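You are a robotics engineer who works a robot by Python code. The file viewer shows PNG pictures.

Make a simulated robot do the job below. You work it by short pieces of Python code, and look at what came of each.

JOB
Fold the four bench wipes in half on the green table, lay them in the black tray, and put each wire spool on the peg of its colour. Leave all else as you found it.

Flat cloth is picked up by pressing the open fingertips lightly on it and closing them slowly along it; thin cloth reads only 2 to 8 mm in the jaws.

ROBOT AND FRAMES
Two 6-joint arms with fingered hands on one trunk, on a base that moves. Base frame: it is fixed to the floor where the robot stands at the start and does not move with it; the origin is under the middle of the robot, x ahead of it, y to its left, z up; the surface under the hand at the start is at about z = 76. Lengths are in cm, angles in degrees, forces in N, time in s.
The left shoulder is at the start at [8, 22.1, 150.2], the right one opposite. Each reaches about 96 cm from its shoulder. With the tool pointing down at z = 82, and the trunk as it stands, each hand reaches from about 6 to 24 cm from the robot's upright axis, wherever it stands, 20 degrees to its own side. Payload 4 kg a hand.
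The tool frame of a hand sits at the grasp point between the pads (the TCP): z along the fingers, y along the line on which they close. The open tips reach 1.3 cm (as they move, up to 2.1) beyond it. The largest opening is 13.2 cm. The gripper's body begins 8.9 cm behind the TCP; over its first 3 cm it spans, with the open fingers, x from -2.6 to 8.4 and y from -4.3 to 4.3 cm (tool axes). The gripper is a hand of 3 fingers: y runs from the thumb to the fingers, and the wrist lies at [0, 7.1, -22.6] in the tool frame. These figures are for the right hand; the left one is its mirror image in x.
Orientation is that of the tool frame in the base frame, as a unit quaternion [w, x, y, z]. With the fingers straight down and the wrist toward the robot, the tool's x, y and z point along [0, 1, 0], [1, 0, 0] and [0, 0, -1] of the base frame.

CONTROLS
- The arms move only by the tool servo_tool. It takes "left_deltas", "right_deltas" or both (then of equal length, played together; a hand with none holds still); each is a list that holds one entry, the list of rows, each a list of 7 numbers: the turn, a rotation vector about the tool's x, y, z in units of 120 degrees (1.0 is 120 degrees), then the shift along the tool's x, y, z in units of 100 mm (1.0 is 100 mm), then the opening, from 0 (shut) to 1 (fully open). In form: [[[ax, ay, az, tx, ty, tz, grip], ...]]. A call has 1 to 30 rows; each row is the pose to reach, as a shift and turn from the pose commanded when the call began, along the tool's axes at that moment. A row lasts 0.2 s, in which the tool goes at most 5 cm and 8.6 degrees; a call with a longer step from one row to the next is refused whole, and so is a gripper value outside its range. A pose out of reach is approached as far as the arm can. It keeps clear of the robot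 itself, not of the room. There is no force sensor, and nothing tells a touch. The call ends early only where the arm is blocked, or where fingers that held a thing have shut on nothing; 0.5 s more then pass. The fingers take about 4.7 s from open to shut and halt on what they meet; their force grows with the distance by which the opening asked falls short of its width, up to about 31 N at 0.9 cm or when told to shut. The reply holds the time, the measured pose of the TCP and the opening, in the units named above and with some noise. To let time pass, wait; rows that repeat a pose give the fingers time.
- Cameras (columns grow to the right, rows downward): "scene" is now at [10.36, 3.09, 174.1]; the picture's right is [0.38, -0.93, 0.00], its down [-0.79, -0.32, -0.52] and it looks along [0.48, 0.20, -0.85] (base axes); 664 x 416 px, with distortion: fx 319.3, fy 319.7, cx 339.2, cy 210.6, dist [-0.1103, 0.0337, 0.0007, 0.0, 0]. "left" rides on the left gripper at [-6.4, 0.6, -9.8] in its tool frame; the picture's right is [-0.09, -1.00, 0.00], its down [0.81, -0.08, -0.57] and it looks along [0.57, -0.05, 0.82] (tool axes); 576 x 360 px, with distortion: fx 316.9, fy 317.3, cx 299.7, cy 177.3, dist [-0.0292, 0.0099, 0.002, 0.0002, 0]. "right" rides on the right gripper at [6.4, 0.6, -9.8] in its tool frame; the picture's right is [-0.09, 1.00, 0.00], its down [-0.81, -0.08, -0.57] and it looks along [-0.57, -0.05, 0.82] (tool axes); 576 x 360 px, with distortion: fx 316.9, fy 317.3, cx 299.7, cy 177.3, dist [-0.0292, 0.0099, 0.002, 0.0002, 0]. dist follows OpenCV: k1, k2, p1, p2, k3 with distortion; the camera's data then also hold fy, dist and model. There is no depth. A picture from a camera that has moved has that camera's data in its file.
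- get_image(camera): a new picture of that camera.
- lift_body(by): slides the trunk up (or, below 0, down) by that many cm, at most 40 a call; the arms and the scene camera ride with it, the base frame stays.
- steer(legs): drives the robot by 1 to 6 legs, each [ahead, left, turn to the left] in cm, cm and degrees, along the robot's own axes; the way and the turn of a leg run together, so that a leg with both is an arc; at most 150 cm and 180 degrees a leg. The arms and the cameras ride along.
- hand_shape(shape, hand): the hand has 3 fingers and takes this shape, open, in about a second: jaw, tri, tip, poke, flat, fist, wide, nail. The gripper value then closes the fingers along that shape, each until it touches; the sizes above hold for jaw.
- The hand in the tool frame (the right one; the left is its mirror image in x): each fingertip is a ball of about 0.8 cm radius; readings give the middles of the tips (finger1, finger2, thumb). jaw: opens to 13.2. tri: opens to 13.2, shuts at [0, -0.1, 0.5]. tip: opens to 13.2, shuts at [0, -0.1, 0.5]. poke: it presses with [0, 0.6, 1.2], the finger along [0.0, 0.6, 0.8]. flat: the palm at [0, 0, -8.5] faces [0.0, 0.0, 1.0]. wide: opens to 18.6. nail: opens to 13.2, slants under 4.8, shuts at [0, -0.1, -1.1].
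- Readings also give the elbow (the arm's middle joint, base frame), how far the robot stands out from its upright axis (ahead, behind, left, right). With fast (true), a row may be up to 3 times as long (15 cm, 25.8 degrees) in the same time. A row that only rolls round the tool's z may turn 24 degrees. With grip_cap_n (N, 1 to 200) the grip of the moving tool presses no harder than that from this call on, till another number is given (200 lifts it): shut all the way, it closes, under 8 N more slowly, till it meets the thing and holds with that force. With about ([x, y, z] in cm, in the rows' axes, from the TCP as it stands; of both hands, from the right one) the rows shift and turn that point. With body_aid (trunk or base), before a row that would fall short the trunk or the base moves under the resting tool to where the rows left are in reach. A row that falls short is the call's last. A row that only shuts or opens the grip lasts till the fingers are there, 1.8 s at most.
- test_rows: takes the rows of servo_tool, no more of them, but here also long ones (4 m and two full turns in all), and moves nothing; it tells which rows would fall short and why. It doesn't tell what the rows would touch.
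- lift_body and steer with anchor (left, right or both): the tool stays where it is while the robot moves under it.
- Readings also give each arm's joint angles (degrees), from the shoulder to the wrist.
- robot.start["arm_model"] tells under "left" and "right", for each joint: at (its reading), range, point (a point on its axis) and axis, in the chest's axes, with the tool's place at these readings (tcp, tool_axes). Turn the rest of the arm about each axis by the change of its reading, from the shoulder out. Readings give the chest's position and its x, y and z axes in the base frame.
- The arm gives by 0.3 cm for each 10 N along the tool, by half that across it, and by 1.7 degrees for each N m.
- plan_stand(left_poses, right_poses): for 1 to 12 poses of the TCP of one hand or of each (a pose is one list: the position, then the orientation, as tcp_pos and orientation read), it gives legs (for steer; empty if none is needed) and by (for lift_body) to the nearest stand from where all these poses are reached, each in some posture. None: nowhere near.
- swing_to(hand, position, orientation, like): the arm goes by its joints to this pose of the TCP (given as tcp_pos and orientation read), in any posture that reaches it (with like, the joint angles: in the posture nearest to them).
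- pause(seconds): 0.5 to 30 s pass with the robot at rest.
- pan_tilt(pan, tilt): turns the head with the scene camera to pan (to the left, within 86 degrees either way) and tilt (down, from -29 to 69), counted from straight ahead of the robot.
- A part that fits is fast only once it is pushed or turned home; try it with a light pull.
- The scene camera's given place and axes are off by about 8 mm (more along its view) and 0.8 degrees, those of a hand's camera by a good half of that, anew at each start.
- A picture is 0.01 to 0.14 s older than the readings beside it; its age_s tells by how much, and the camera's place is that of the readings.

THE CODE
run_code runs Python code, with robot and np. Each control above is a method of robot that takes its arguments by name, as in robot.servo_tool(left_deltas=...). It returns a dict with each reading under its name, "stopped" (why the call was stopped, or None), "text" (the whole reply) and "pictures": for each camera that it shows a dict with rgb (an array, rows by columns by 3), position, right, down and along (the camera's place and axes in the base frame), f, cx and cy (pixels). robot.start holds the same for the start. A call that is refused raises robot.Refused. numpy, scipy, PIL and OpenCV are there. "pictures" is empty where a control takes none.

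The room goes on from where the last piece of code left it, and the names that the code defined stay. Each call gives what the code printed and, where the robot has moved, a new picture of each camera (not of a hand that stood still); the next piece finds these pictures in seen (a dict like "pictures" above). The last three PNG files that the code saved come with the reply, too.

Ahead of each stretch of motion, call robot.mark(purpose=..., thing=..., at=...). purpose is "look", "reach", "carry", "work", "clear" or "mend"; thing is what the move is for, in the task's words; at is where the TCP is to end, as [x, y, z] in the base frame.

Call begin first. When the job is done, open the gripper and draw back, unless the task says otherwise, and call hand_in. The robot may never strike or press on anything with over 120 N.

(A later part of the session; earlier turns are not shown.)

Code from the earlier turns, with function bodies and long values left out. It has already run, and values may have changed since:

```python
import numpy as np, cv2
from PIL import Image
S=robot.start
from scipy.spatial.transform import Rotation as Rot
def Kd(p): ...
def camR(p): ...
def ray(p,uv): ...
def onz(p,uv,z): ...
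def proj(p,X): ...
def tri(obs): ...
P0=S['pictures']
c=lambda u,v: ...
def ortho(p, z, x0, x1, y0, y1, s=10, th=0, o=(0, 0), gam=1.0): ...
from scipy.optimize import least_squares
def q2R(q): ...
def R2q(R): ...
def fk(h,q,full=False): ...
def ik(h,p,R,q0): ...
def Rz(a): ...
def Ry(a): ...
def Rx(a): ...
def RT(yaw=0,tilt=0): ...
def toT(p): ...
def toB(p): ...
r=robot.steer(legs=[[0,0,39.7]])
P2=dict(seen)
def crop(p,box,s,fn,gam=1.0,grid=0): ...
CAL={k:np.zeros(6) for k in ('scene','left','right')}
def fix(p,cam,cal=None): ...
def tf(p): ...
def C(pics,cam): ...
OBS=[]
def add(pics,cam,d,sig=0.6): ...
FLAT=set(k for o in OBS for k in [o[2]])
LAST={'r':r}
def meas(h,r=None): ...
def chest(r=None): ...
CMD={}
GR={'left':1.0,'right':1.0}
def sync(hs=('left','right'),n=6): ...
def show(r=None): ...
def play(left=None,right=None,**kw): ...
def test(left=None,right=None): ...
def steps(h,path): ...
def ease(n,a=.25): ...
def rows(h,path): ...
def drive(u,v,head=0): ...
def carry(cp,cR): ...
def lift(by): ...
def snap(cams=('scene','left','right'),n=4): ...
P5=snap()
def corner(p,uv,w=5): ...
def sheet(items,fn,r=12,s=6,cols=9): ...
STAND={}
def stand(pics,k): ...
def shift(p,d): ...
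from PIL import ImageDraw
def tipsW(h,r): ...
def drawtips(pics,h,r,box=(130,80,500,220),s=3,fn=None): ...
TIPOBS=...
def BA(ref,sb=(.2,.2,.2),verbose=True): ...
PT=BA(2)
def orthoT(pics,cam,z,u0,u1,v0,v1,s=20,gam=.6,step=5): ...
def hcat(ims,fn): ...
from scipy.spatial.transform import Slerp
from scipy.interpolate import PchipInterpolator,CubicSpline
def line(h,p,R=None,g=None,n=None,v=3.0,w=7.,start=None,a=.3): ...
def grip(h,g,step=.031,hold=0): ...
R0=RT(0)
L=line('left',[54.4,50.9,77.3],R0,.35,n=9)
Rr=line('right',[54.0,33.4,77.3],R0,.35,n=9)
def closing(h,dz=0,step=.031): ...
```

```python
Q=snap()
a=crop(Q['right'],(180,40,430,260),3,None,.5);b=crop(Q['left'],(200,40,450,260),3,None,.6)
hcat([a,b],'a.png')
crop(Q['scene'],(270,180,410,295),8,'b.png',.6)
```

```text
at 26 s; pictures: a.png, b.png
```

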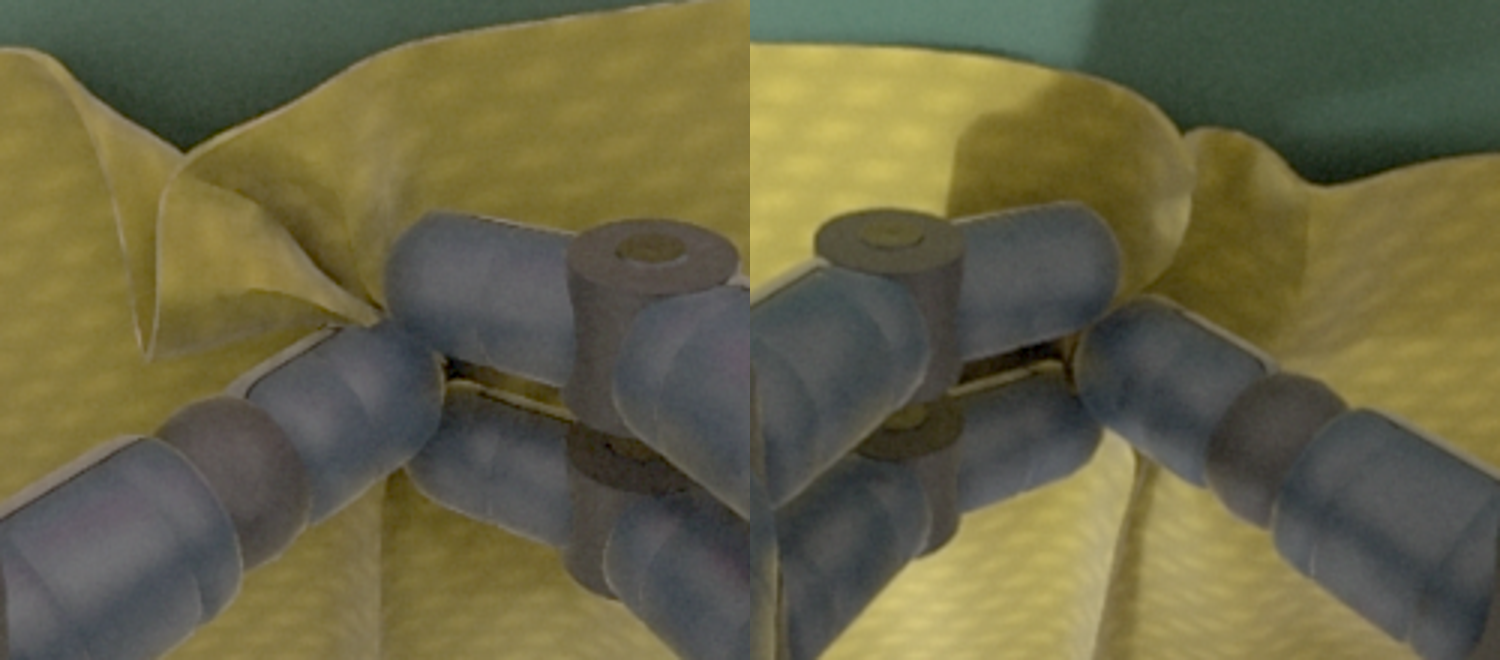

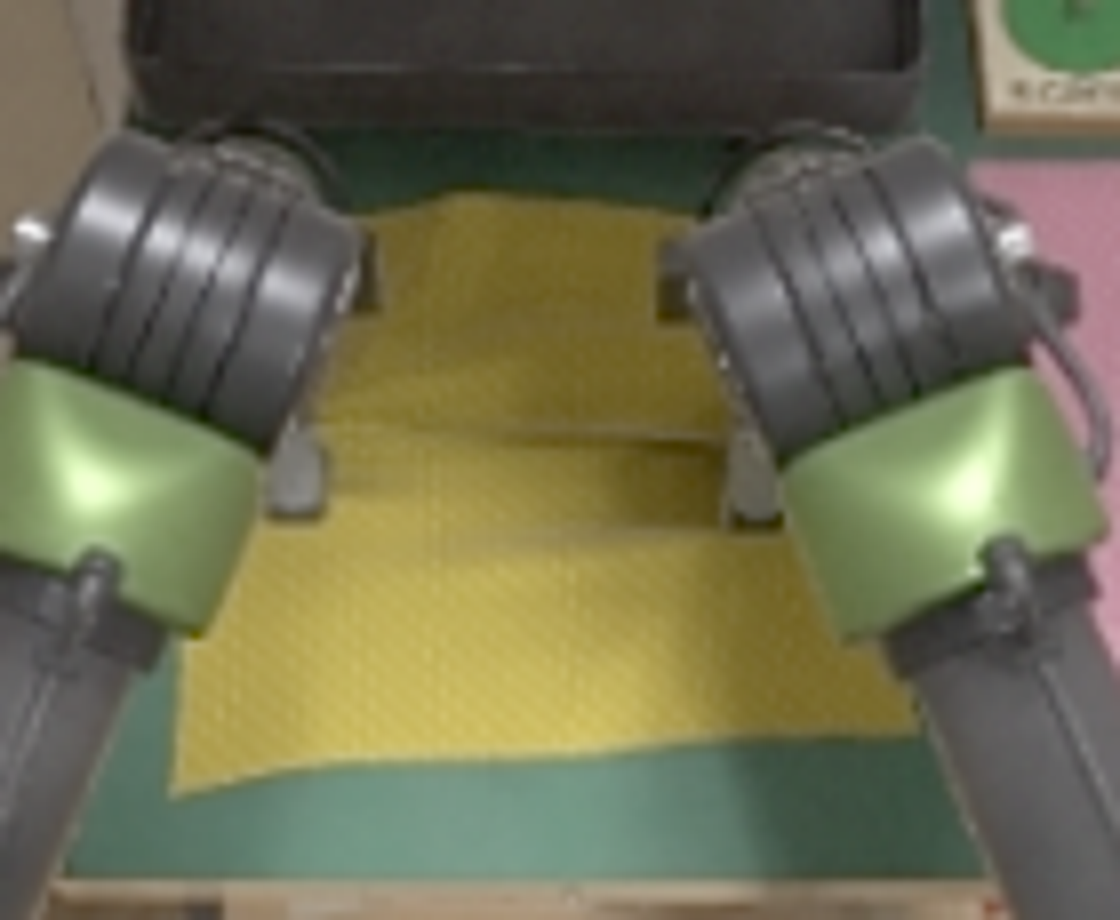

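```python
robot.mark(purpose="work",thing="yellow bench wipe (fold)",at=list(toB([54.4,50.9,84])))
play(line('left',[54.4,50.9,84],n=7),line('right',[54.0,33.4,84],n=7));show()
```

```text
t 28.4 stopped None chest [  5.26  42.14 133.18] head 0.14
  left [54.39 50.93 83.91] err [-0.01  0.03 -0.09] [-0.1 -0.  -0.1] w 0.86 q [-21.4, 0.4, 0.0, 114.3, -13.8, -77.0, -160.2] tips [[-1.2, 0.59, 0.35], [1.14, 0.6, 0.23], [0.0, -0.51, -0.11]]
  right [54.04 33.38 83.87] err [ 0.04 -0.02 -0.13] [-0.   0.1  0.2] w 0.83 q [-21.4, -0.2, 0.0, 115.0, -13.9, -77.1, -160.2] tips [[1.23, 0.59, 0.3], [-1.14, 0.57, 0.27], [0.03, -0.4, -0.08]]
at 29 s; pictures: scene, right, left
```

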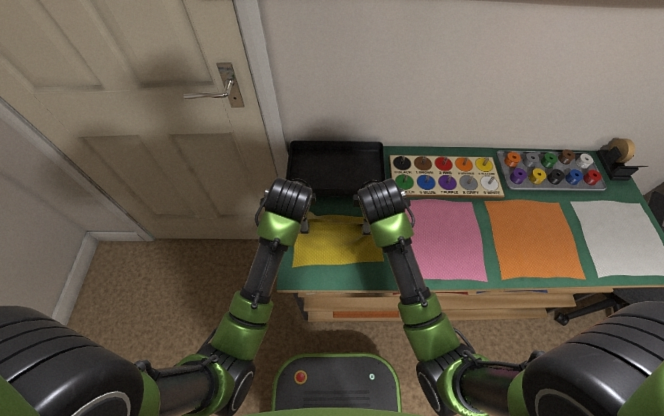

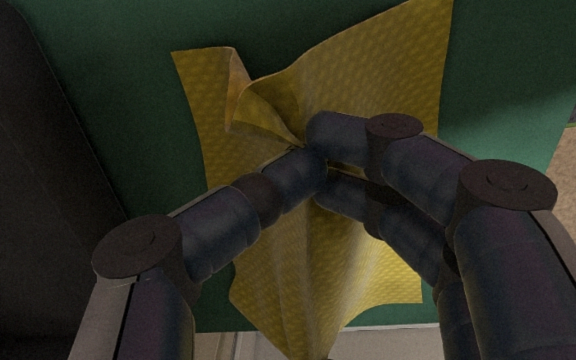

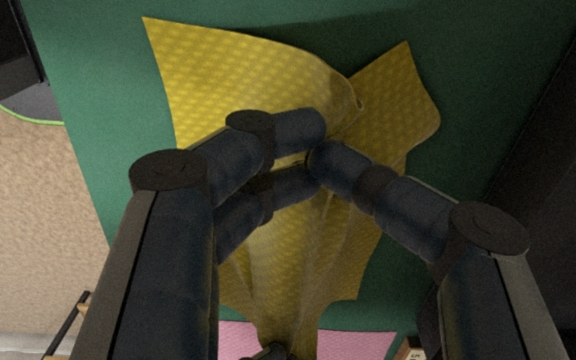

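```python
Q=snap()
hcat([orthoT(Q,c,76.2,37,71,26,59,15) for c in ('left','right','scene')],'a.png')
play(line('left',[55.4,50.9,90.5],n=6),line('right',[55.0,33.4,90.5],n=6));show()
Q=snap()
a=crop(Q['right'],(130,0,500,360),2,None,.5);b=crop(Q['left'],(130,0,500,360),2,None,.6)
hcat([a,b],'b.png')
crop(Q['scene'],(270,170,410,295),8,'c.png',.6)
```

```text
t 31.2 stopped None chest [  5.29  42.15 133.18] head 0.14
  left [55.41 50.86 90.4 ] err [ 0.01 -0.04 -0.1 ] [-0.1 -0.  -0.1] w 0.86 q [-20.9, 5.8, 0.0, 119.8, -13.1, -87.4, -163.1] tips [[-1.2, 0.59, 0.35], [1.14, 0.6, 0.23], [0.0, -0.51, -0.11]]
  right [55.11 33.36 90.37] err [ 0.11 -0.04 -0.13] [-0.   0.1  0.2] w 0.83 q [-20.8, 5.2, 0.0, 120.4, -13.2, -87.6, -163.3] tips [[1.23, 0.59, 0.3], [-1.14, 0.57, 0.27], [0.03, -0.4, -0.08]]
at 33 s; pictures: scene, right, left, a.png, b.png, c.png
```

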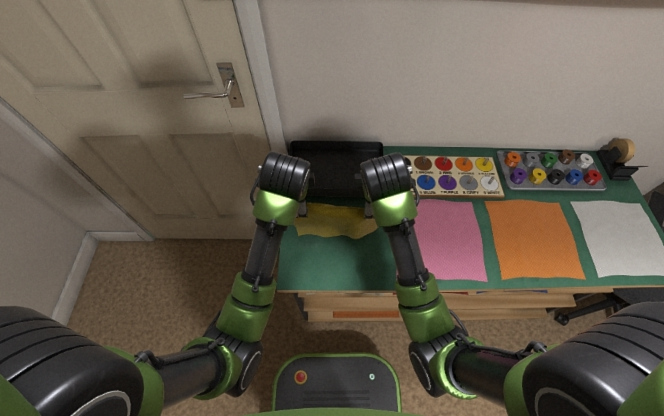

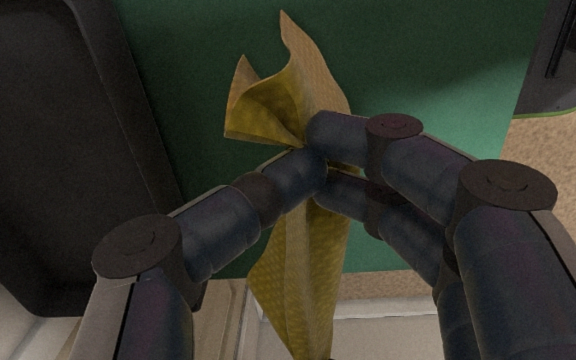

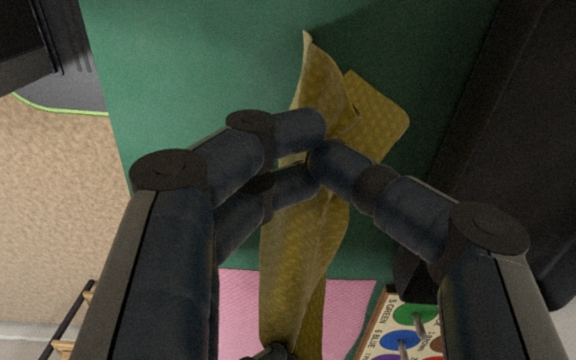

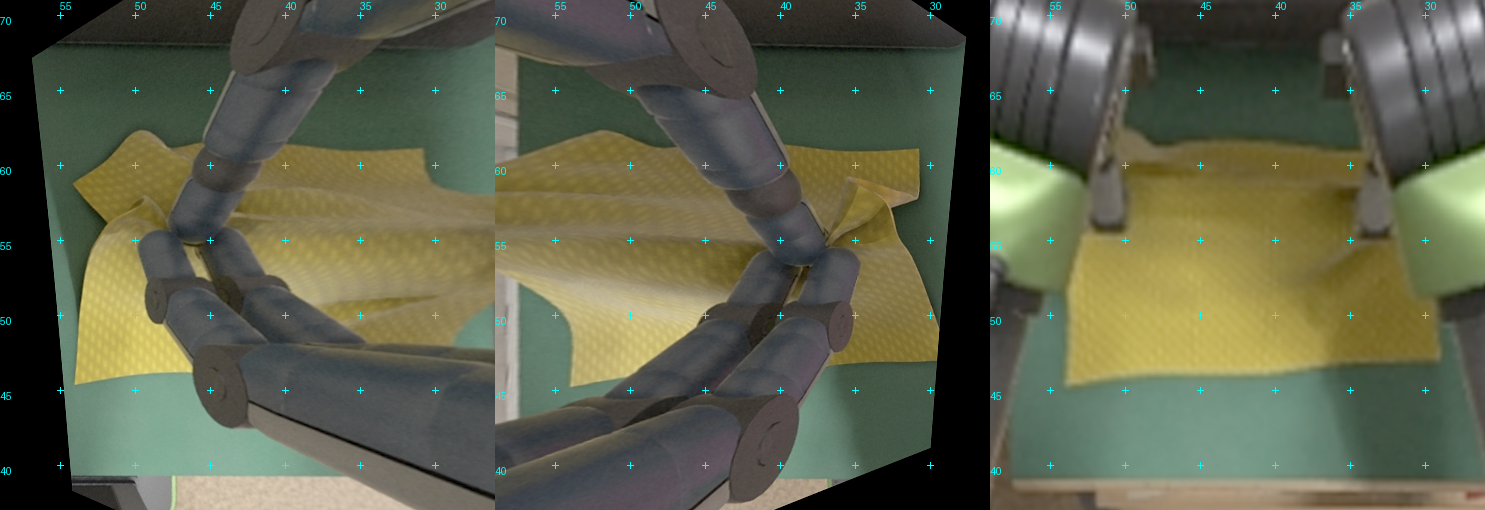

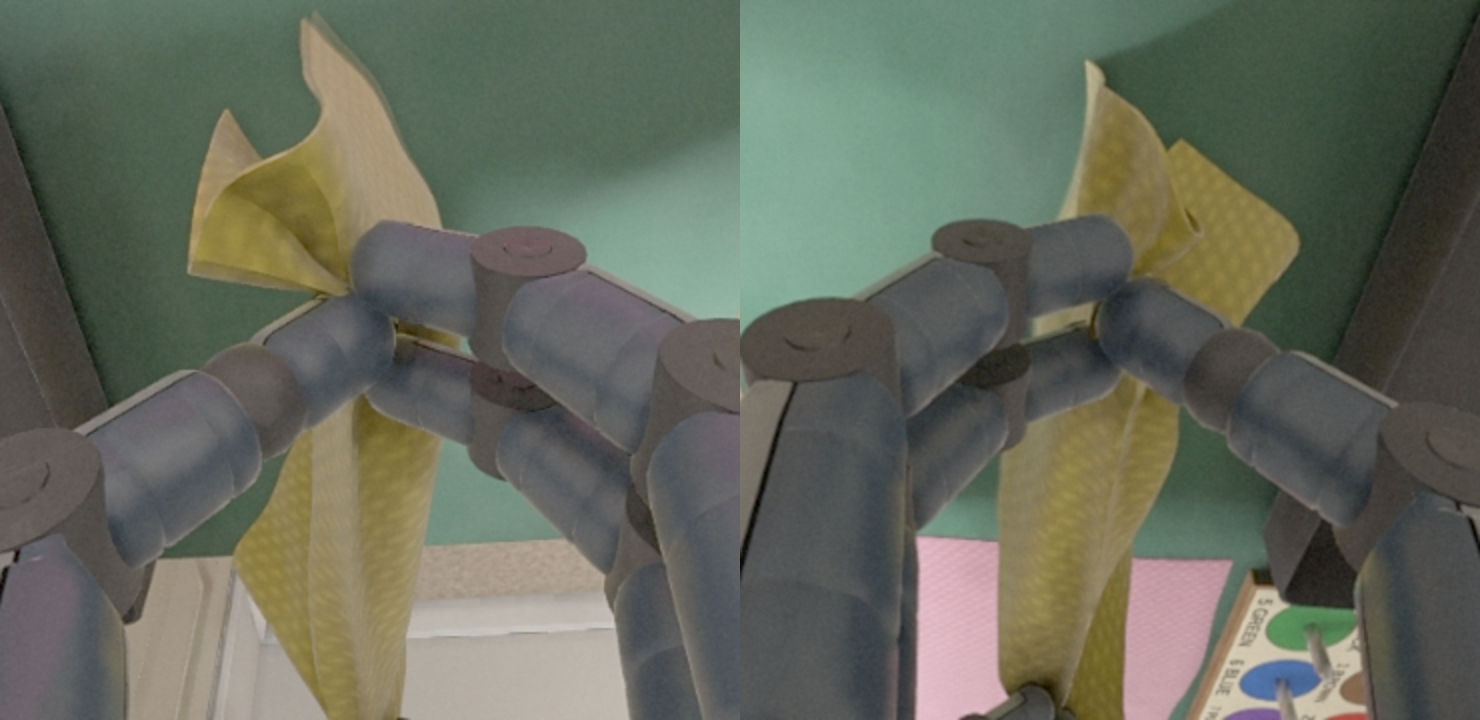

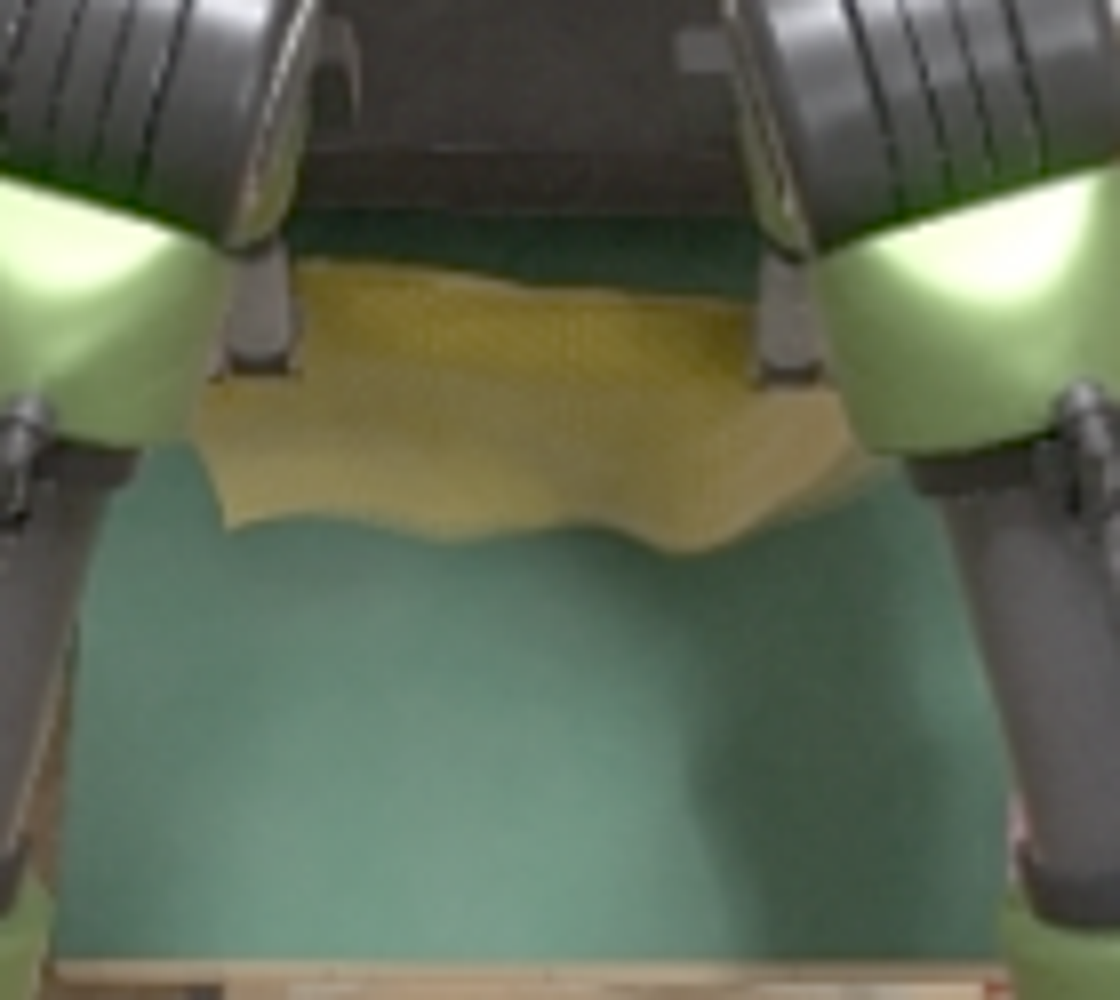

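```python
print(tri([(C(Q,'scene'),(298.2,235.6)),(C(Q,'left'),(303,30))]))
def curve(h,pts,Rs=None,gs=None,n=None,v=2.0,a=.2,start=None):
    # smooth path through points (from the commanded pose), even speed with eased ends
    p0,R0_,g0=start or (CMD[h][0],CMD[h][1],GR[h])
    P=np.array([p0]+[np.array(p,float) for p in pts]);d=np.r_[0,np.cumsum(np.maximum(np.linalg.norm(np.diff(P,axis=0),axis=1),1e-3))]
    f=PchipInterpolator(d,P)
    Rs=[R0_]+(list(Rs) if Rs is not None else [R0_]*len(pts));gs=[g0]+(list(gs) if gs is not None else [g0]*len(pts))
    sl=Slerp(d,Rot.from_matrix(Rs))
    if n is None: n=int(np.ceil(d[-1]/v/(1-a)))
    return [(f(s),sl(s).as_matrix(),float(np.interp(s,d,gs))) for s in np.minimum(ease(n,a)*d[-1],d[-1])]
def both(vl,vr,uz,du=(0,0),**kw):
    L=curve('left',[(u+du[0],vl,z) for u,z in uz],**kw);kw['n']=len(L)
    return L,curve('right',[(u+du[1],vr,z) for u,z in uz],**kw)
robot.mark(purpose="work",thing="yellow bench wipe (lay it folded)",at=list(toB([44,50.9,78.3])))
L1,R1=both(50.9,33.4,[(59,90.3)],n=4)
L2=curve('left',[(u,50.9,z) for u,z in [(55.5,87.8),(52,85.6),(47.5,82),(44,78.3)]],n=16,start=L1[-1])
R2=curve('right',[(u,33.4,z) for u,z in [(55.5,87.8),(52,85.6),(47.5,82),(44,78.3)]],n=16,start=R1[-1])
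play(L1+L2,R1+R2);show()
Q=snap()
hcat([orthoT(Q,c,76.4,37,71,26,59,15) for c in ('left','right','scene')],'a.png')
```

```text
(array([54.88, 52.79, 75.86]), [0.00045082098438093657, 0.00045082098438551586])
t 37.6 stopped None chest [  5.16  42.15 133.18] head 0.14
  left [43.98 50.84 78.23] err [-0.02 -0.06 -0.07] [-0.1 -0.  -0.1] w 0.85 q [-29.4, -16.1, 0.0, 120.3, -19.6, -69.1, -149.5] tips [[-1.2, 0.59, 0.35], [1.14, 0.6, 0.23], [0.0, -0.51, -0.11]]
  right [44.07 33.37 78.22] err [ 0.07 -0.03 -0.08] [-0.   0.1  0.2] w 0.81 q [-29.0, -16.1, 0.0, 120.3, -19.5, -69.2, -149.9] tips [[1.23, 0.59, 0.3], [-1.14, 0.57, 0.27], [0.03, -0.4, -0.08]]
at 38 s; pictures: scene, right, left, a.png
```

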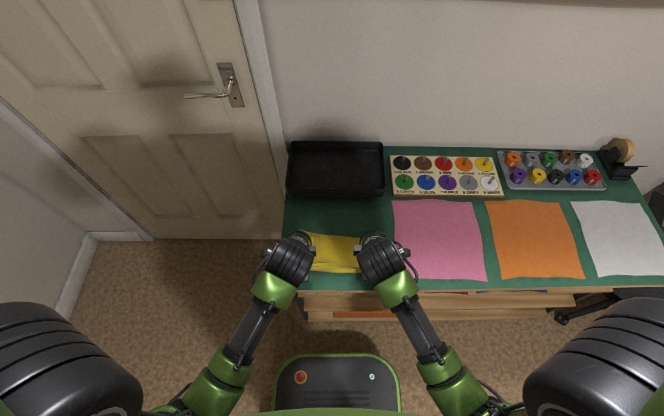

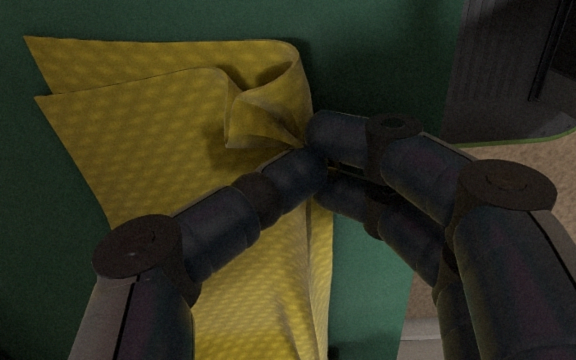

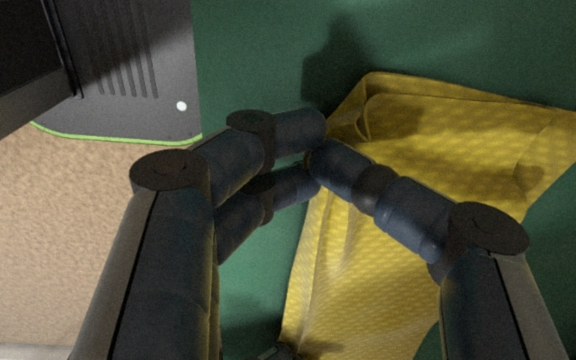

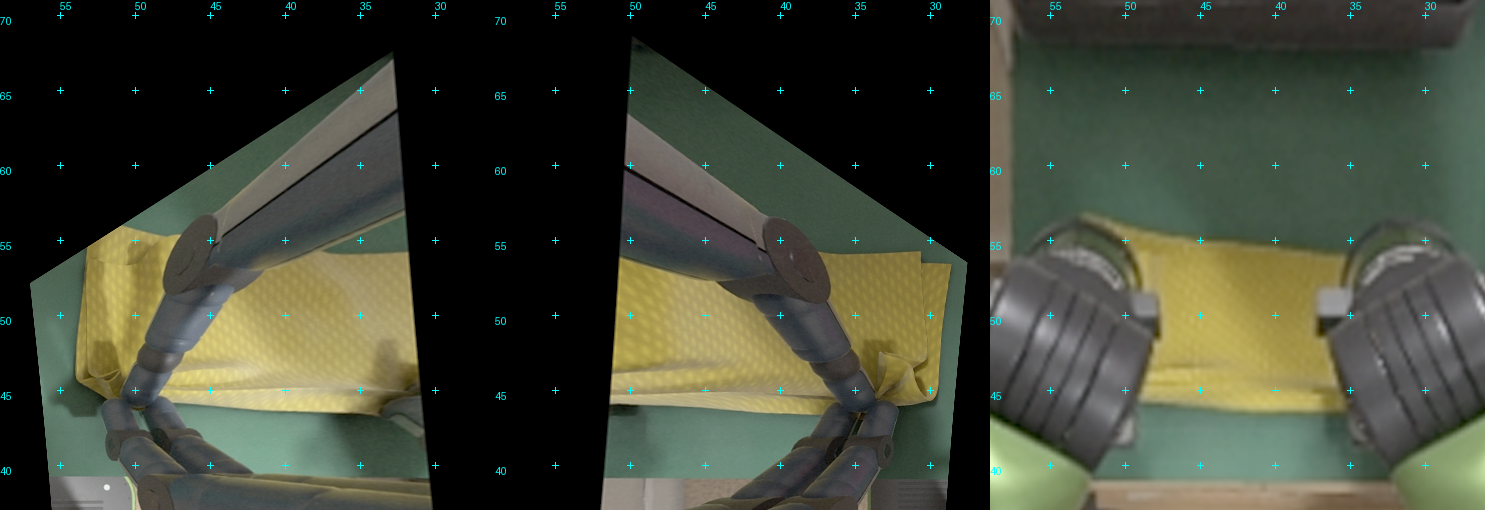

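```python
robot.mark(purpose="clear",thing="yellow bench wipe",at=list(toB([47,50.9,87])))
def release(h,du=-1.3,g=.25,up=(4,8.5),n1=6,n2=6,g2=None):
    p,R=CMD[h]
    A=[(p+np.array([du*(i+1)/n1,0,0.3*(i+1)/n1]),R,g*(i+1)/n1) for i in range(n1)]
    return A+curve(h,[A[-1][0]+[0,0,2.5],p+np.array([up[0],0,up[1]])],gs=[g,g2 or g],n=n2,start=A[-1])
play(release('left',g2=.3),release('right',g2=.3));show()
Q=snap()
hcat([orthoT(Q,c,76.4,37,61,26,59,15) for c in ('left','right','scene')],'a.png')
```

```text
t 41.4 stopped None chest [  5.19  42.14 133.18] head 0.14
  left [48.05 50.84 86.71] err [ 0.05 -0.06 -0.09] [-0.   0.1 -0.1] w 3.82 q [-25.8, -6.6, 0.0, 126.7, -16.2, -83.2, -157.8] tips [[-1.16, 2.72, 0.61], [1.17, 2.67, 0.65], [0.0, -2.93, 0.47]]
  right [48.03 33.33 86.7 ] err [ 0.03 -0.07 -0.1 ] [-0.   0.1  0.2] w 3.87 q [-25.4, -6.8, 0.0, 126.9, -16.1, -83.2, -158.1] tips [[1.23, 2.76, 0.44], [-1.23, 2.78, 0.46], [-0.05, -2.93, 0.38]]
at 41 s; pictures: scene, right, left, a.png
```

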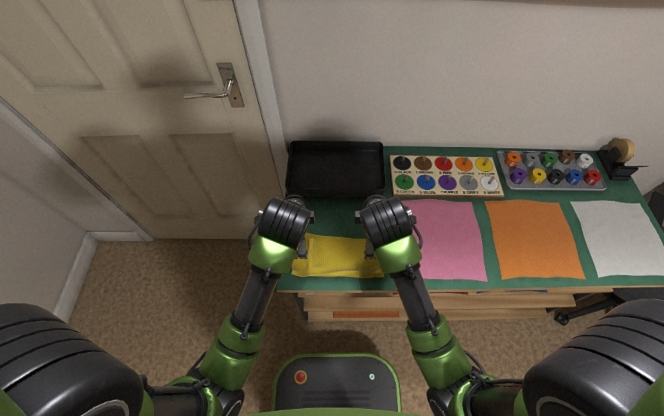

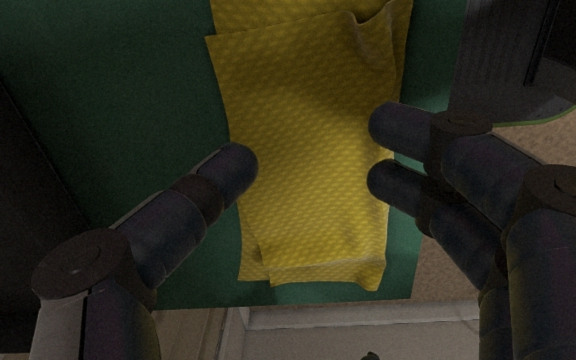

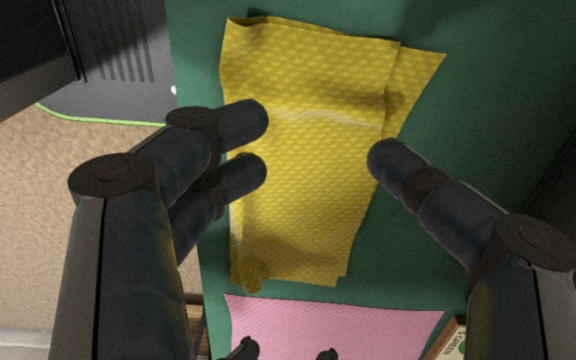

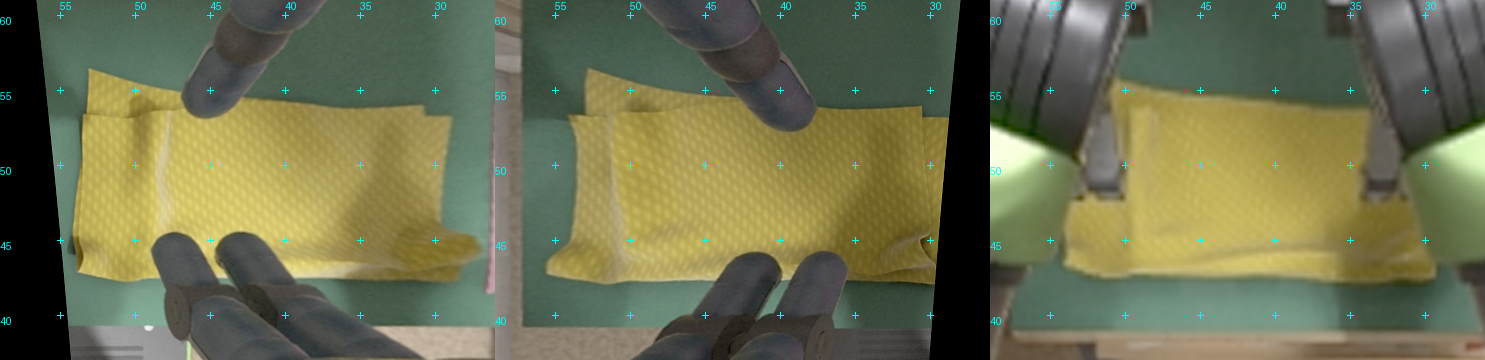

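```python
QY=Q
robot.mark(purpose="reach",thing="pink bench wipe",at=list(toB([48,22,86.7])))
OLD={h:CMD[h] for h in CMD}
def drive(u,v,head=0):
    cp,cR=chest();hd=np.degrees(np.arctan2(cR[1,0],cR[0,0]))
    t=head-hd
    if abs(t)<.8: t=0.
    d=Rz(hd+t/2).T@(np.array([u,v,cp[2]])-cp)
    off={h:CMD[h][0][2]-meas(h)[0][2] for h in CMD}
    r=robot.steer(legs=[[float(d[0]),float(d[1]),float(t)]]);LAST['r']=r
    for h in CMD:
        p,R=meas(h);CMD[h]=(p+[0,0,off[h]],R)
    if r['stopped']: print(r['text']);raise RuntimeError('steer')
drive(5.2,13.2);show()
Q=snap()
hcat([orthoT(Q,c,76.2,37,71,-3,30,15) for c in ('left','right','scene')],'a.png')
def edges(pics,cam,vc,z=76.2):
    s=20;im=ortho(C(pics,cam),z,39.5,68,vc-14,vc+14,s).astype(float)
    m=cv2.GaussianBlur((im[...,0]+1)/(im[...,1]+1),(0,0),2)>.85
    out=[]
    for dv in (11.5,10,8,4,0,-4,-8,-10,-11.5):
        col=np.where(m[:,int((14-dv)*s)])[0]
        out.append((dv,68-col.max()/s,68-col.min()/s,68-(col.max()+col.min())/2/s) if len(col) else (dv,0,0,0))
    row=np.where(m[int((68-54)*s)])[0]
    return np.array(out).T,(vc+14-row.min()/s,vc+14-row.max()/s)
for n,vc in (('pink',13.2),('or',-15.9),('wh',-45)):
    print(n,*edges(P5,'scene',vc),sep='\n')
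```

```text
t 43.2 stopped None chest [  5.21  13.04 133.18] head 0.16
  left [48.09 22.04 86.73] err [ 0.    0.   -0.09] [0. 0. 0.] w 3.82 q [-25.6, -6.7, 0.0, 126.7, -16.1, -83.1, -157.9] tips [[-1.16, 2.72, 0.61], [1.17, 2.67, 0.65], [0.0, -2.93, 0.47]]
  right [48.04  4.57 86.65] err [ 0.   0.  -0.1] [0. 0. 0.] w 3.87 q [-25.6, -6.8, 0.0, 126.8, -16.3, -83.3, -158.0] tips [[1.23, 2.76, 0.44], [-1.23, 2.78, 0.46], [-0.05, -2.93, 0.38]]
pink
[[ 11.5   10.     8.     4.     0.    -4.    -8.   -10.   -11.5 ]
 [ 39.55  39.55  39.55  39.55  41.35  41.4   41.1   40.8   40.55]
 [ 68.    68.    68.    68.    68.    68.    68.    68.    68.  ]
 [ 53.77  53.77  53.77  53.77  54.67  54.7   54.55  54.4   54.27]]
(np.float64(23.15), np.float64(-0.3500000000000014))
or
[[ 11.5   10.     8.     4.     0.    -4.    -8.   -10.   -11.5 ]
 [ 41.15  41.35  41.55  41.5   41.25  41.3   41.    40.65  40.5 ]
 [ 68.    68.    68.    67.35  67.55  67.25  66.65  66.5   66.5 ]
 [ 54.58  54.67  54.77  54.42  54.4   54.27  53.83  53.58  53.5 ]]
(np.float64(-3.2500000000000004), np.float64(-29.5))
wh
[[ 11.5   10.     8.     4.     0.    -4.    -8.   -10.   -11.5 ]
 [ 41.3   41.55  41.7   41.65  41.4   41.45  39.55  39.55  39.55]
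 [ 66.65  66.65  66.7   66.95  67.2   66.95  66.25  66.15  66.1 ]
 [ 53.98  54.1   54.2   54.3   54.3   54.2   52.9   52.85  52.83]]
(np.float64(-32.6), np.float64(-58.4))
at 43 s; pictures: scene, right, left, a.png
```

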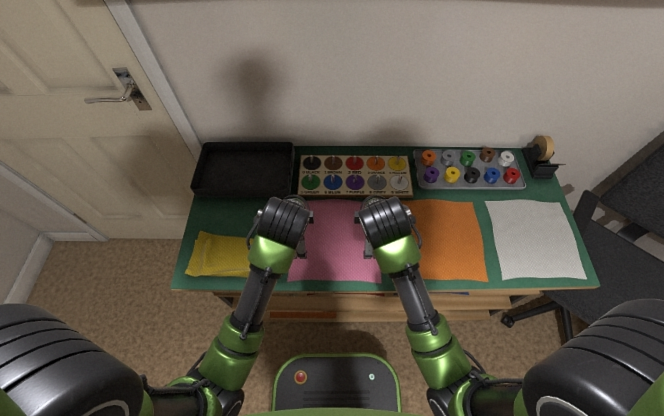

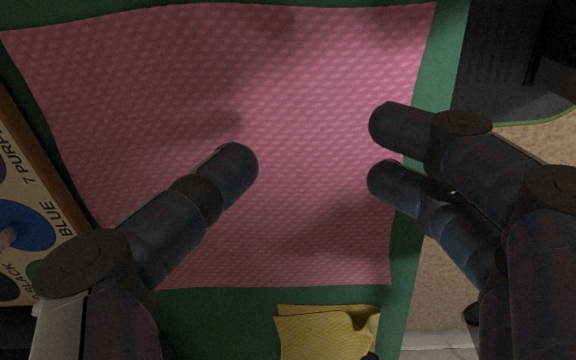

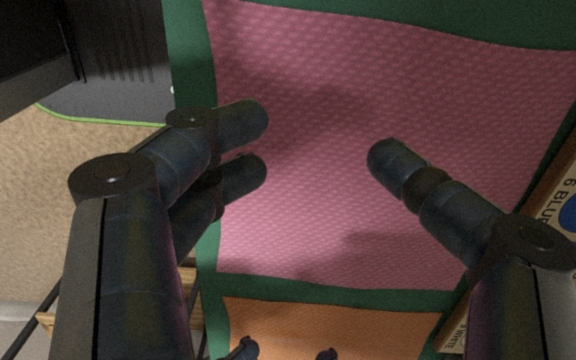

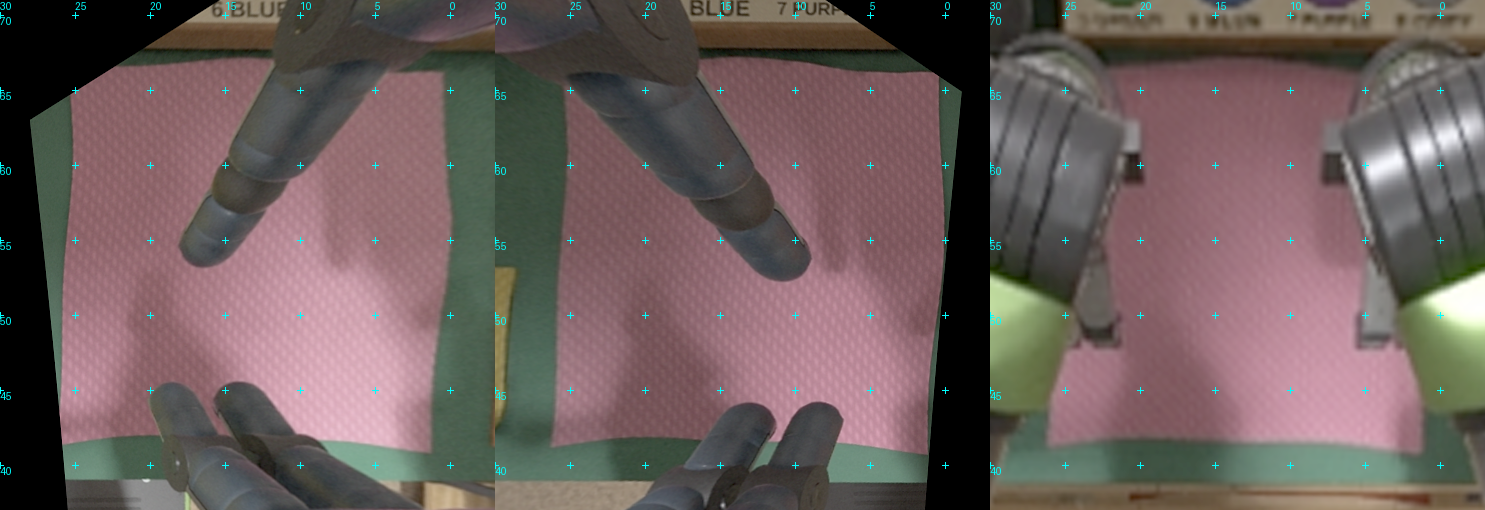

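```python
def pinch(pl,pr,name,g=.225,z=77.2,Rl=None,Rr=None):
    robot.mark(purpose="reach",thing=name,at=list(toB([*pl,z])))
    P={}
    for h,p,R in (('left',pl,Rl),('right',pr,Rr)):
        R=R0 if R is None else R
        P[h]=curve(h,[(p[0],p[1],z+3),(p[0],p[1],z)],Rs=[R,R],gs=[g,g],n=10,a=.3)
    play(**P);show()
    robot.mark(purpose="work",thing=name+" (pinch)",at=list(toB([*pl,z])))
    play(closing('left',0,.037),closing('right',0,.037));show()
pinch((54.2,22.9),(53.6,2.9),"pink bench wipe")
robot.mark(purpose="work",thing="pink bench wipe (fold)",at=list(toB([58.5,22.9,91.5])))
Qa=snap(n=1)
play(*both(22.9,2.9,[(54,84),(55,89.5),(58.5,91.5)],n=13));show()
Q=snap(n=1)
hcat([crop(Qa['right'],(130,0,500,360),2,None,.6),crop(Qa['left'],(130,0,500,360),2,None,.6)],'a.png')
```

```text
t 45.7 stopped None chest [  4.99  13.58 133.21] head 0.16
  left [54.11 23.15 77.44] err [-0.09  0.25  0.24] [ 0.   0.3 -0.1] w 3.08 q [-20.3, -2.3, 0.0, 106.0, -13.9, -66.3, -158.6] tips [[-1.24, 2.26, 0.39], [1.15, 2.29, 0.5], [0.03, -2.26, 0.38]]
  right [53.59  3.12 77.54] err [-0.01  0.22  0.34] [-0.1 -0.   0.2] w 3.1 q [-19.0, -3.9, 0.0, 107.8, -13.3, -65.9, -159.8] tips [[1.25, 2.31, 0.51], [-1.17, 2.3, 0.46], [0.01, -2.42, 0.33]]
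t 48.2 stopped None chest [  5.16  13.58 133.18] head 0.16
  left [54.28 23.1  77.3 ] err [0.08 0.2  0.1 ] [-0.2 -0.2 -0.1] w 0.7 q [-20.4, -2.5, 0.0, 106.0, -14.1, -65.7, -158.4] tips [[-1.17, 0.64, 0.26], [1.21, 0.27, 0.02], [-0.02, -0.3, -0.09]]
  right [53.58  3.15 77.27] err [-0.02  0.25  0.07] [-0.   0.1  0.2] w 0.72 q [-19.0, -4.0, 0.0, 107.6, -13.3, -65.8, -159.7] tips [[1.19, 0.53, 0.14], [-1.33, 0.56, 0.19], [-0.03, -0.44, 0.01]]
t 51.6 stopped None chest [  5.31  13.58 133.18] head 0.16
  left [58.48 23.09 91.39] err [-0.02  0.19 -0.11] [-0.   0.1 -0.1] w 0.13 q [-18.3, 10.2, 0.0, 115.9, -11.5, -87.5, -165.3] tips [[-1.17, 0.33, 0.28], [1.24, 0.09, 0.22], [0.06, 0.08, -0.07]]
  right [58.47  3.16 91.47] err [-0.03  0.26 -0.03] [-0.   0.1  0.2] w 0.67 q [-16.8, 9.8, 0.0, 116.7, -10.8, -87.8, -166.6] tips [[1.19, 0.53, 0.14], [-1.23, 0.51, 0.37], [-0.03, -0.44, 0.01]]
at 52 s; pictures: scene, right, left, a.png
```

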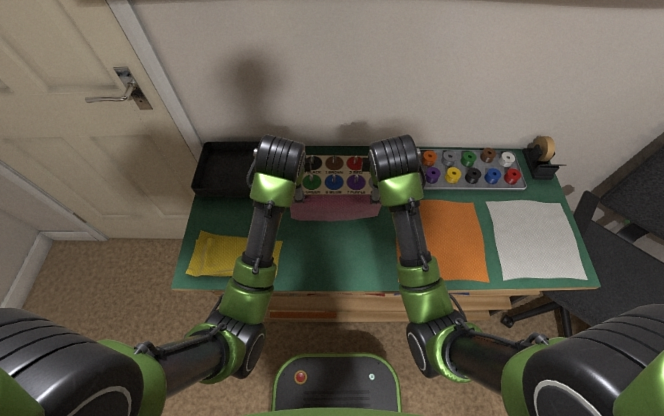

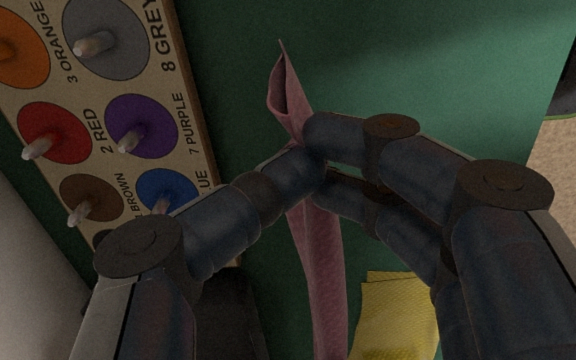

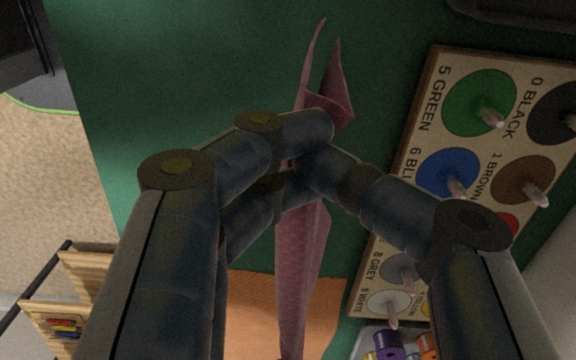

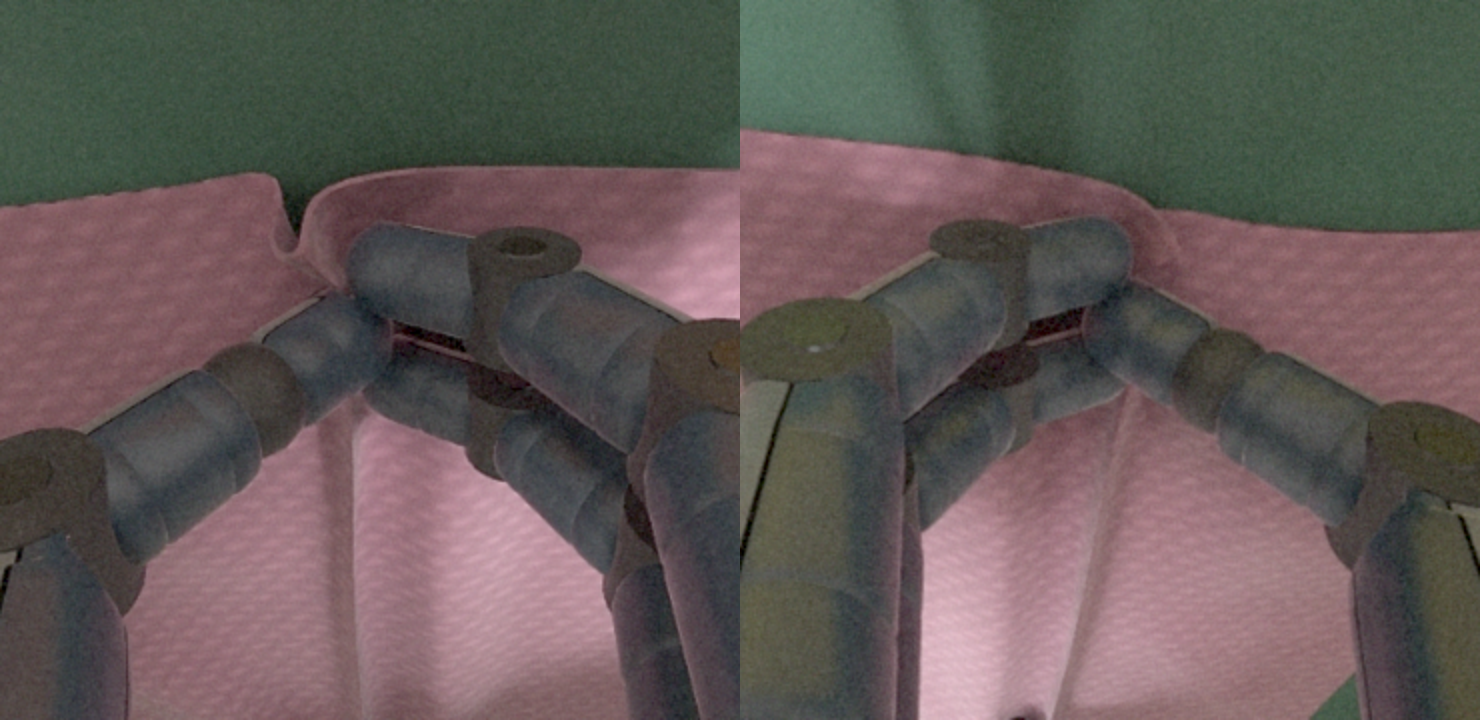

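```python
def recal(hs=('left','right')):
    for h in hs:
        p,R=meas(h);CMD[h]=(p+[0,0,.08],CMD[h][1])
recal()
def drape(u0,u1,z0,z1,n=16):
    vl,vr=CMD['left'][0][1],CMD['right'][0][1]
    f=[(.2,.24),(.45,.43),(.77,.72),(1,1)]
    return both(vl,vr,[(u0+(u1-u0)*a,z0+(z1-z0)*b) for a,b in f],n=n)
robot.mark(purpose="work",thing="pink bench wipe (lay it folded)",at=list(toB([43.5,23.1,78.3])))
play(*drape(58.5,43.5,91.5,78.3))
robot.mark(purpose="clear",thing="pink bench wipe",at=list(toB([47.5,23.1,86.8])))
play(release('left',g=.225),release('right',g=.225));show()
Q=snap()
hcat([orthoT(Q,c,76.4,37,61,-3,30,15) for c in ('left','right','scene')],'a.png')
```

```text
t 59.1 stopped None chest [  5.16  13.58 133.18] head 0.16
  left [47.45 23.18 86.77] err [-0.05  0.09 -0.03] [-0.   0.1 -0.1] w 2.83 q [-24.7, -8.0, 0.0, 128.1, -15.5, -83.0, -158.7] tips [[-1.23, 2.24, 0.63], [1.2, 2.25, 0.62], [-0.01, -2.38, 0.32]]
  right [47.48  3.11 86.75] err [-0.02 -0.05 -0.05] [-0.1  0.2  0.2] w 2.93 q [-22.9, -8.6, 0.0, 128.6, -14.6, -82.7, -160.2] tips [[1.21, 2.31, 0.53], [-1.19, 2.27, 0.45], [0.01, -2.37, 0.38]]
at 59 s; pictures: scene, right, left, a.png
```

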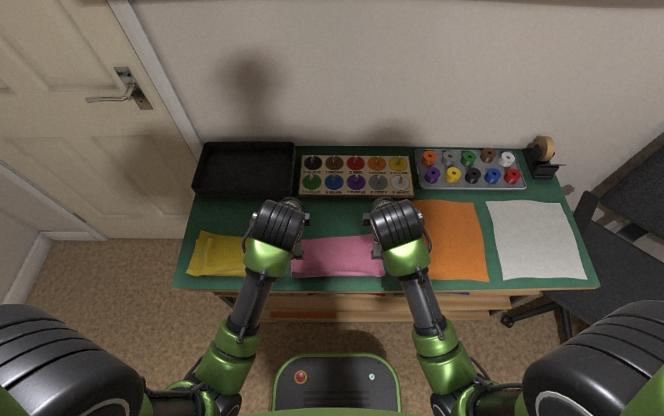

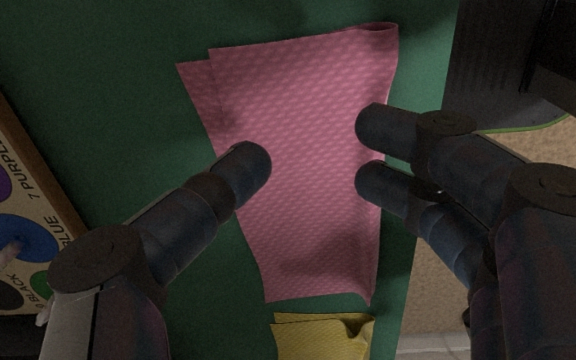

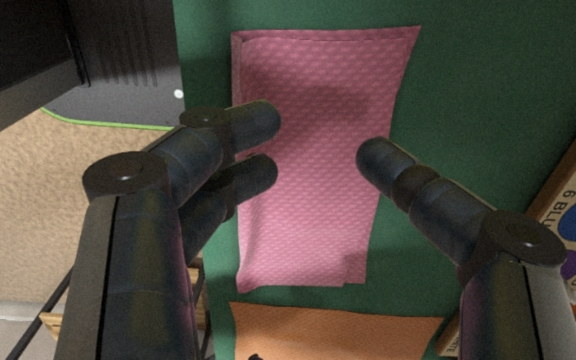

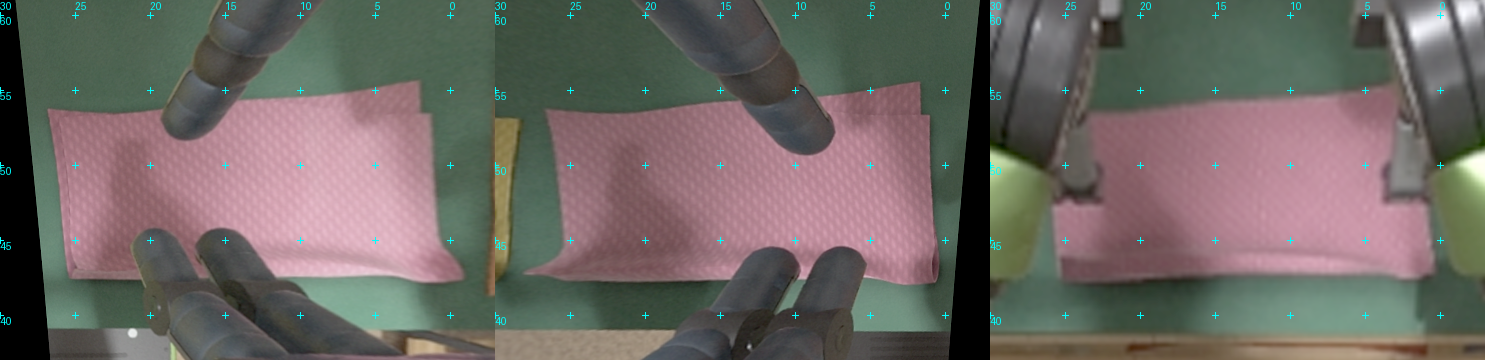

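```python
QP=Q
def drive(u,v,head=0):
    cp,cR=chest();hd=np.degrees(np.arctan2(cR[1,0],cR[0,0]))
    t=head-hd
    if abs(t)<.8: t=0.
    d=Rz(hd+t/2).T@(np.array([u,v,cp[2]])-cp)
    r=robot.steer(legs=[[float(d[0]),float(d[1]),float(t)]]);LAST['r']=r
    for h in CMD:
        p,R=meas(h);CMD[h]=(p+[0,0,.08],R)
    if r['stopped']: print(r['text']);raise RuntimeError('steer')
def pinch(pl,pr,name,g=.225,z=77.2,Rl=None,Rr=None,n=8):
    robot.mark(purpose="reach",thing=name,at=list(toB([*pl,z])))
    A={}
    for h,p,R in (('left',pl,Rl),('right',pr,Rr)):
        R=R0 if R is None else R
        A[h]=curve(h,[(p[0],p[1],z+3),(p[0],p[1],z)],Rs=[R,R],gs=[g,g],n=n,a=.3)
    play(**A);show()
    robot.mark(purpose="work",thing=name+" (pinch)",at=list(toB([*pl,z])))
    play(closing('left',0,.037),closing('right',0,.037));show()
robot.mark(purpose="reach",thing="orange bench wipe",at=list(toB([47.5,-6.2,86.7])))
drive(5.2,-16.2);show()
Q=snap()
hcat([orthoT(Q,c,76.2,37,71,-33,0,15) for c in ('left','right','scene')],'b.png')
pinch((53.7,-6.25),(53.2,-26.25),"orange bench wipe")
robot.mark(purpose="work",thing="orange bench wipe (fold)",at=list(toB([58.5,-6.2,91.5])))
play(*both(-6.25,-26.25,[(53.6,84),(55,89.5),(58.5,91.5)],n=13));show()
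```

```text
t 61.3 stopped None chest [  5.27 -15.78 133.18] head 0.17
  left [47.56 -6.22 86.76] err [ 0.    0.   -0.08] [0. 0. 0.] w 2.83 q [-24.6, -8.0, 0.0, 128.1, -15.5, -83.0, -158.8] tips [[-1.23, 2.24, 0.63], [1.2, 2.25, 0.62], [-0.01, -2.38, 0.32]]
  right [ 47.61 -26.32  86.76] err [ 0.    0.   -0.08] [0. 0. 0.] w 2.93 q [-22.9, -8.6, 0.0, 128.6, -14.7, -82.7, -160.2] tips [[1.21, 2.31, 0.53], [-1.19, 2.27, 0.45], [0.01, -2.37, 0.38]]
t 63.2 stopped None chest [  5.1  -16.11 133.23] head 0.16
  left [53.69 -6.5  77.53] err [-0.01 -0.25  0.33] [-0.1 -0.  -0.1] w 2.9 q [-20.6, -3.3, 0.0, 107.1, -14.2, -66.2, -158.3] tips [[-1.12, 2.29, 0.49], [1.2, 2.25, 0.62], [-0.01, -2.38, 0.32]]
  right [ 53.18 -26.49  77.57] err [-0.02 -0.24  0.37] [-0.1 -0.   0.2] w 3.04 q [-19.4, -4.6, 0.0, 108.5, -13.7, -66.1, -159.4] tips [[1.21, 2.31, 0.53], [-1.19, 2.27, 0.45], [0.01, -2.37, 0.38]]
STOPPED clock: 67.6
left_tcp_pos: [45.29, 29.53, 77.15]
left_orientation: [0.001, 0.906, -0.423, 0.0]
left_width: 0.2
left_shape: jaw
left_fingertips: [[-1.18, 0.08, 0.22], [1.17, 0.13, 0.22], [-0.02, 0.19, -0.21]]
left_joint angles: [-20.6, -3.4, 0.0, 106.8, -14.2, -65.9, -158.1]
left_elbow: [7.6, 13.5, 95.5]
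right_tcp_pos: [57.71, 13.85, 77.4]
right_orientation: [0.002, 0.907, -0.422, 0.001]
right_width: 0.0
right_shape: jaw
right_fingertips: [[1.16, 0.14, 0.3], [-1.14, -0.3, 0.27], [0.05, 0.42, 0.02]]
right_joint angles: [-19.5, -4.6, 0.0, 108.5, -13.7, -66.4, -159.3]
right_elbow: [35.0, -20.1, 95.5]
left joints allow a turn about the tool's z of: [10.0, -90.0]
right joints allow a turn about the tool's z of: [90.0, -10.0]
trunk travel left (down, up): [-58.4, 25.6]
robot x, y, heading: [14.23, -8.89, 40.1]
stands out: [54.0, 29.0, 31.0, 31.0]
chest position: [14.38, -8.96, 133.18]
chest axes: [[0.7642, 0.645, -0.0012], [-0.645, 0.7642, 0.0], [0.0009, 0.0008, 1.0]]
head pan, tilt: [0.1, 60.0]
stopped in row 7 (right hand): the held thing left the tool; the commanded pose is now the measured one
Traceback (most recent call last):
  File "code27", line 25, in <module>
    pinch((53.7,-6.25),(53.2,-26.25),"orange bench wipe")
    ~~~~~^^^^^^^^^^^^^^^^^^^^^^^^^^^^^^^^^^^^^^^^^^^^^^^^
  File "code27", line 20, in pinch
    play(closing('left',0,.037),closing('right',0,.037));show()
    ~~~~^^^^^^^^^^^^^^^^^^^^^^^^^^^^^^^^^^^^^^^^^^^^^^^^
  File "code9", line 39, in play
    print('STOPPED',r['text']);sync(list(ps));raise RuntimeError(r['stopped'])
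                                              ^^^^^^^^^^^^^^^^^^^^^^^^^^^^^^^^
RuntimeError: stopped in row 7 (right hand): the held thing left the tool; the commanded pose is now the measured one
at 69 s; pictures: scene, right, left, b.png
```

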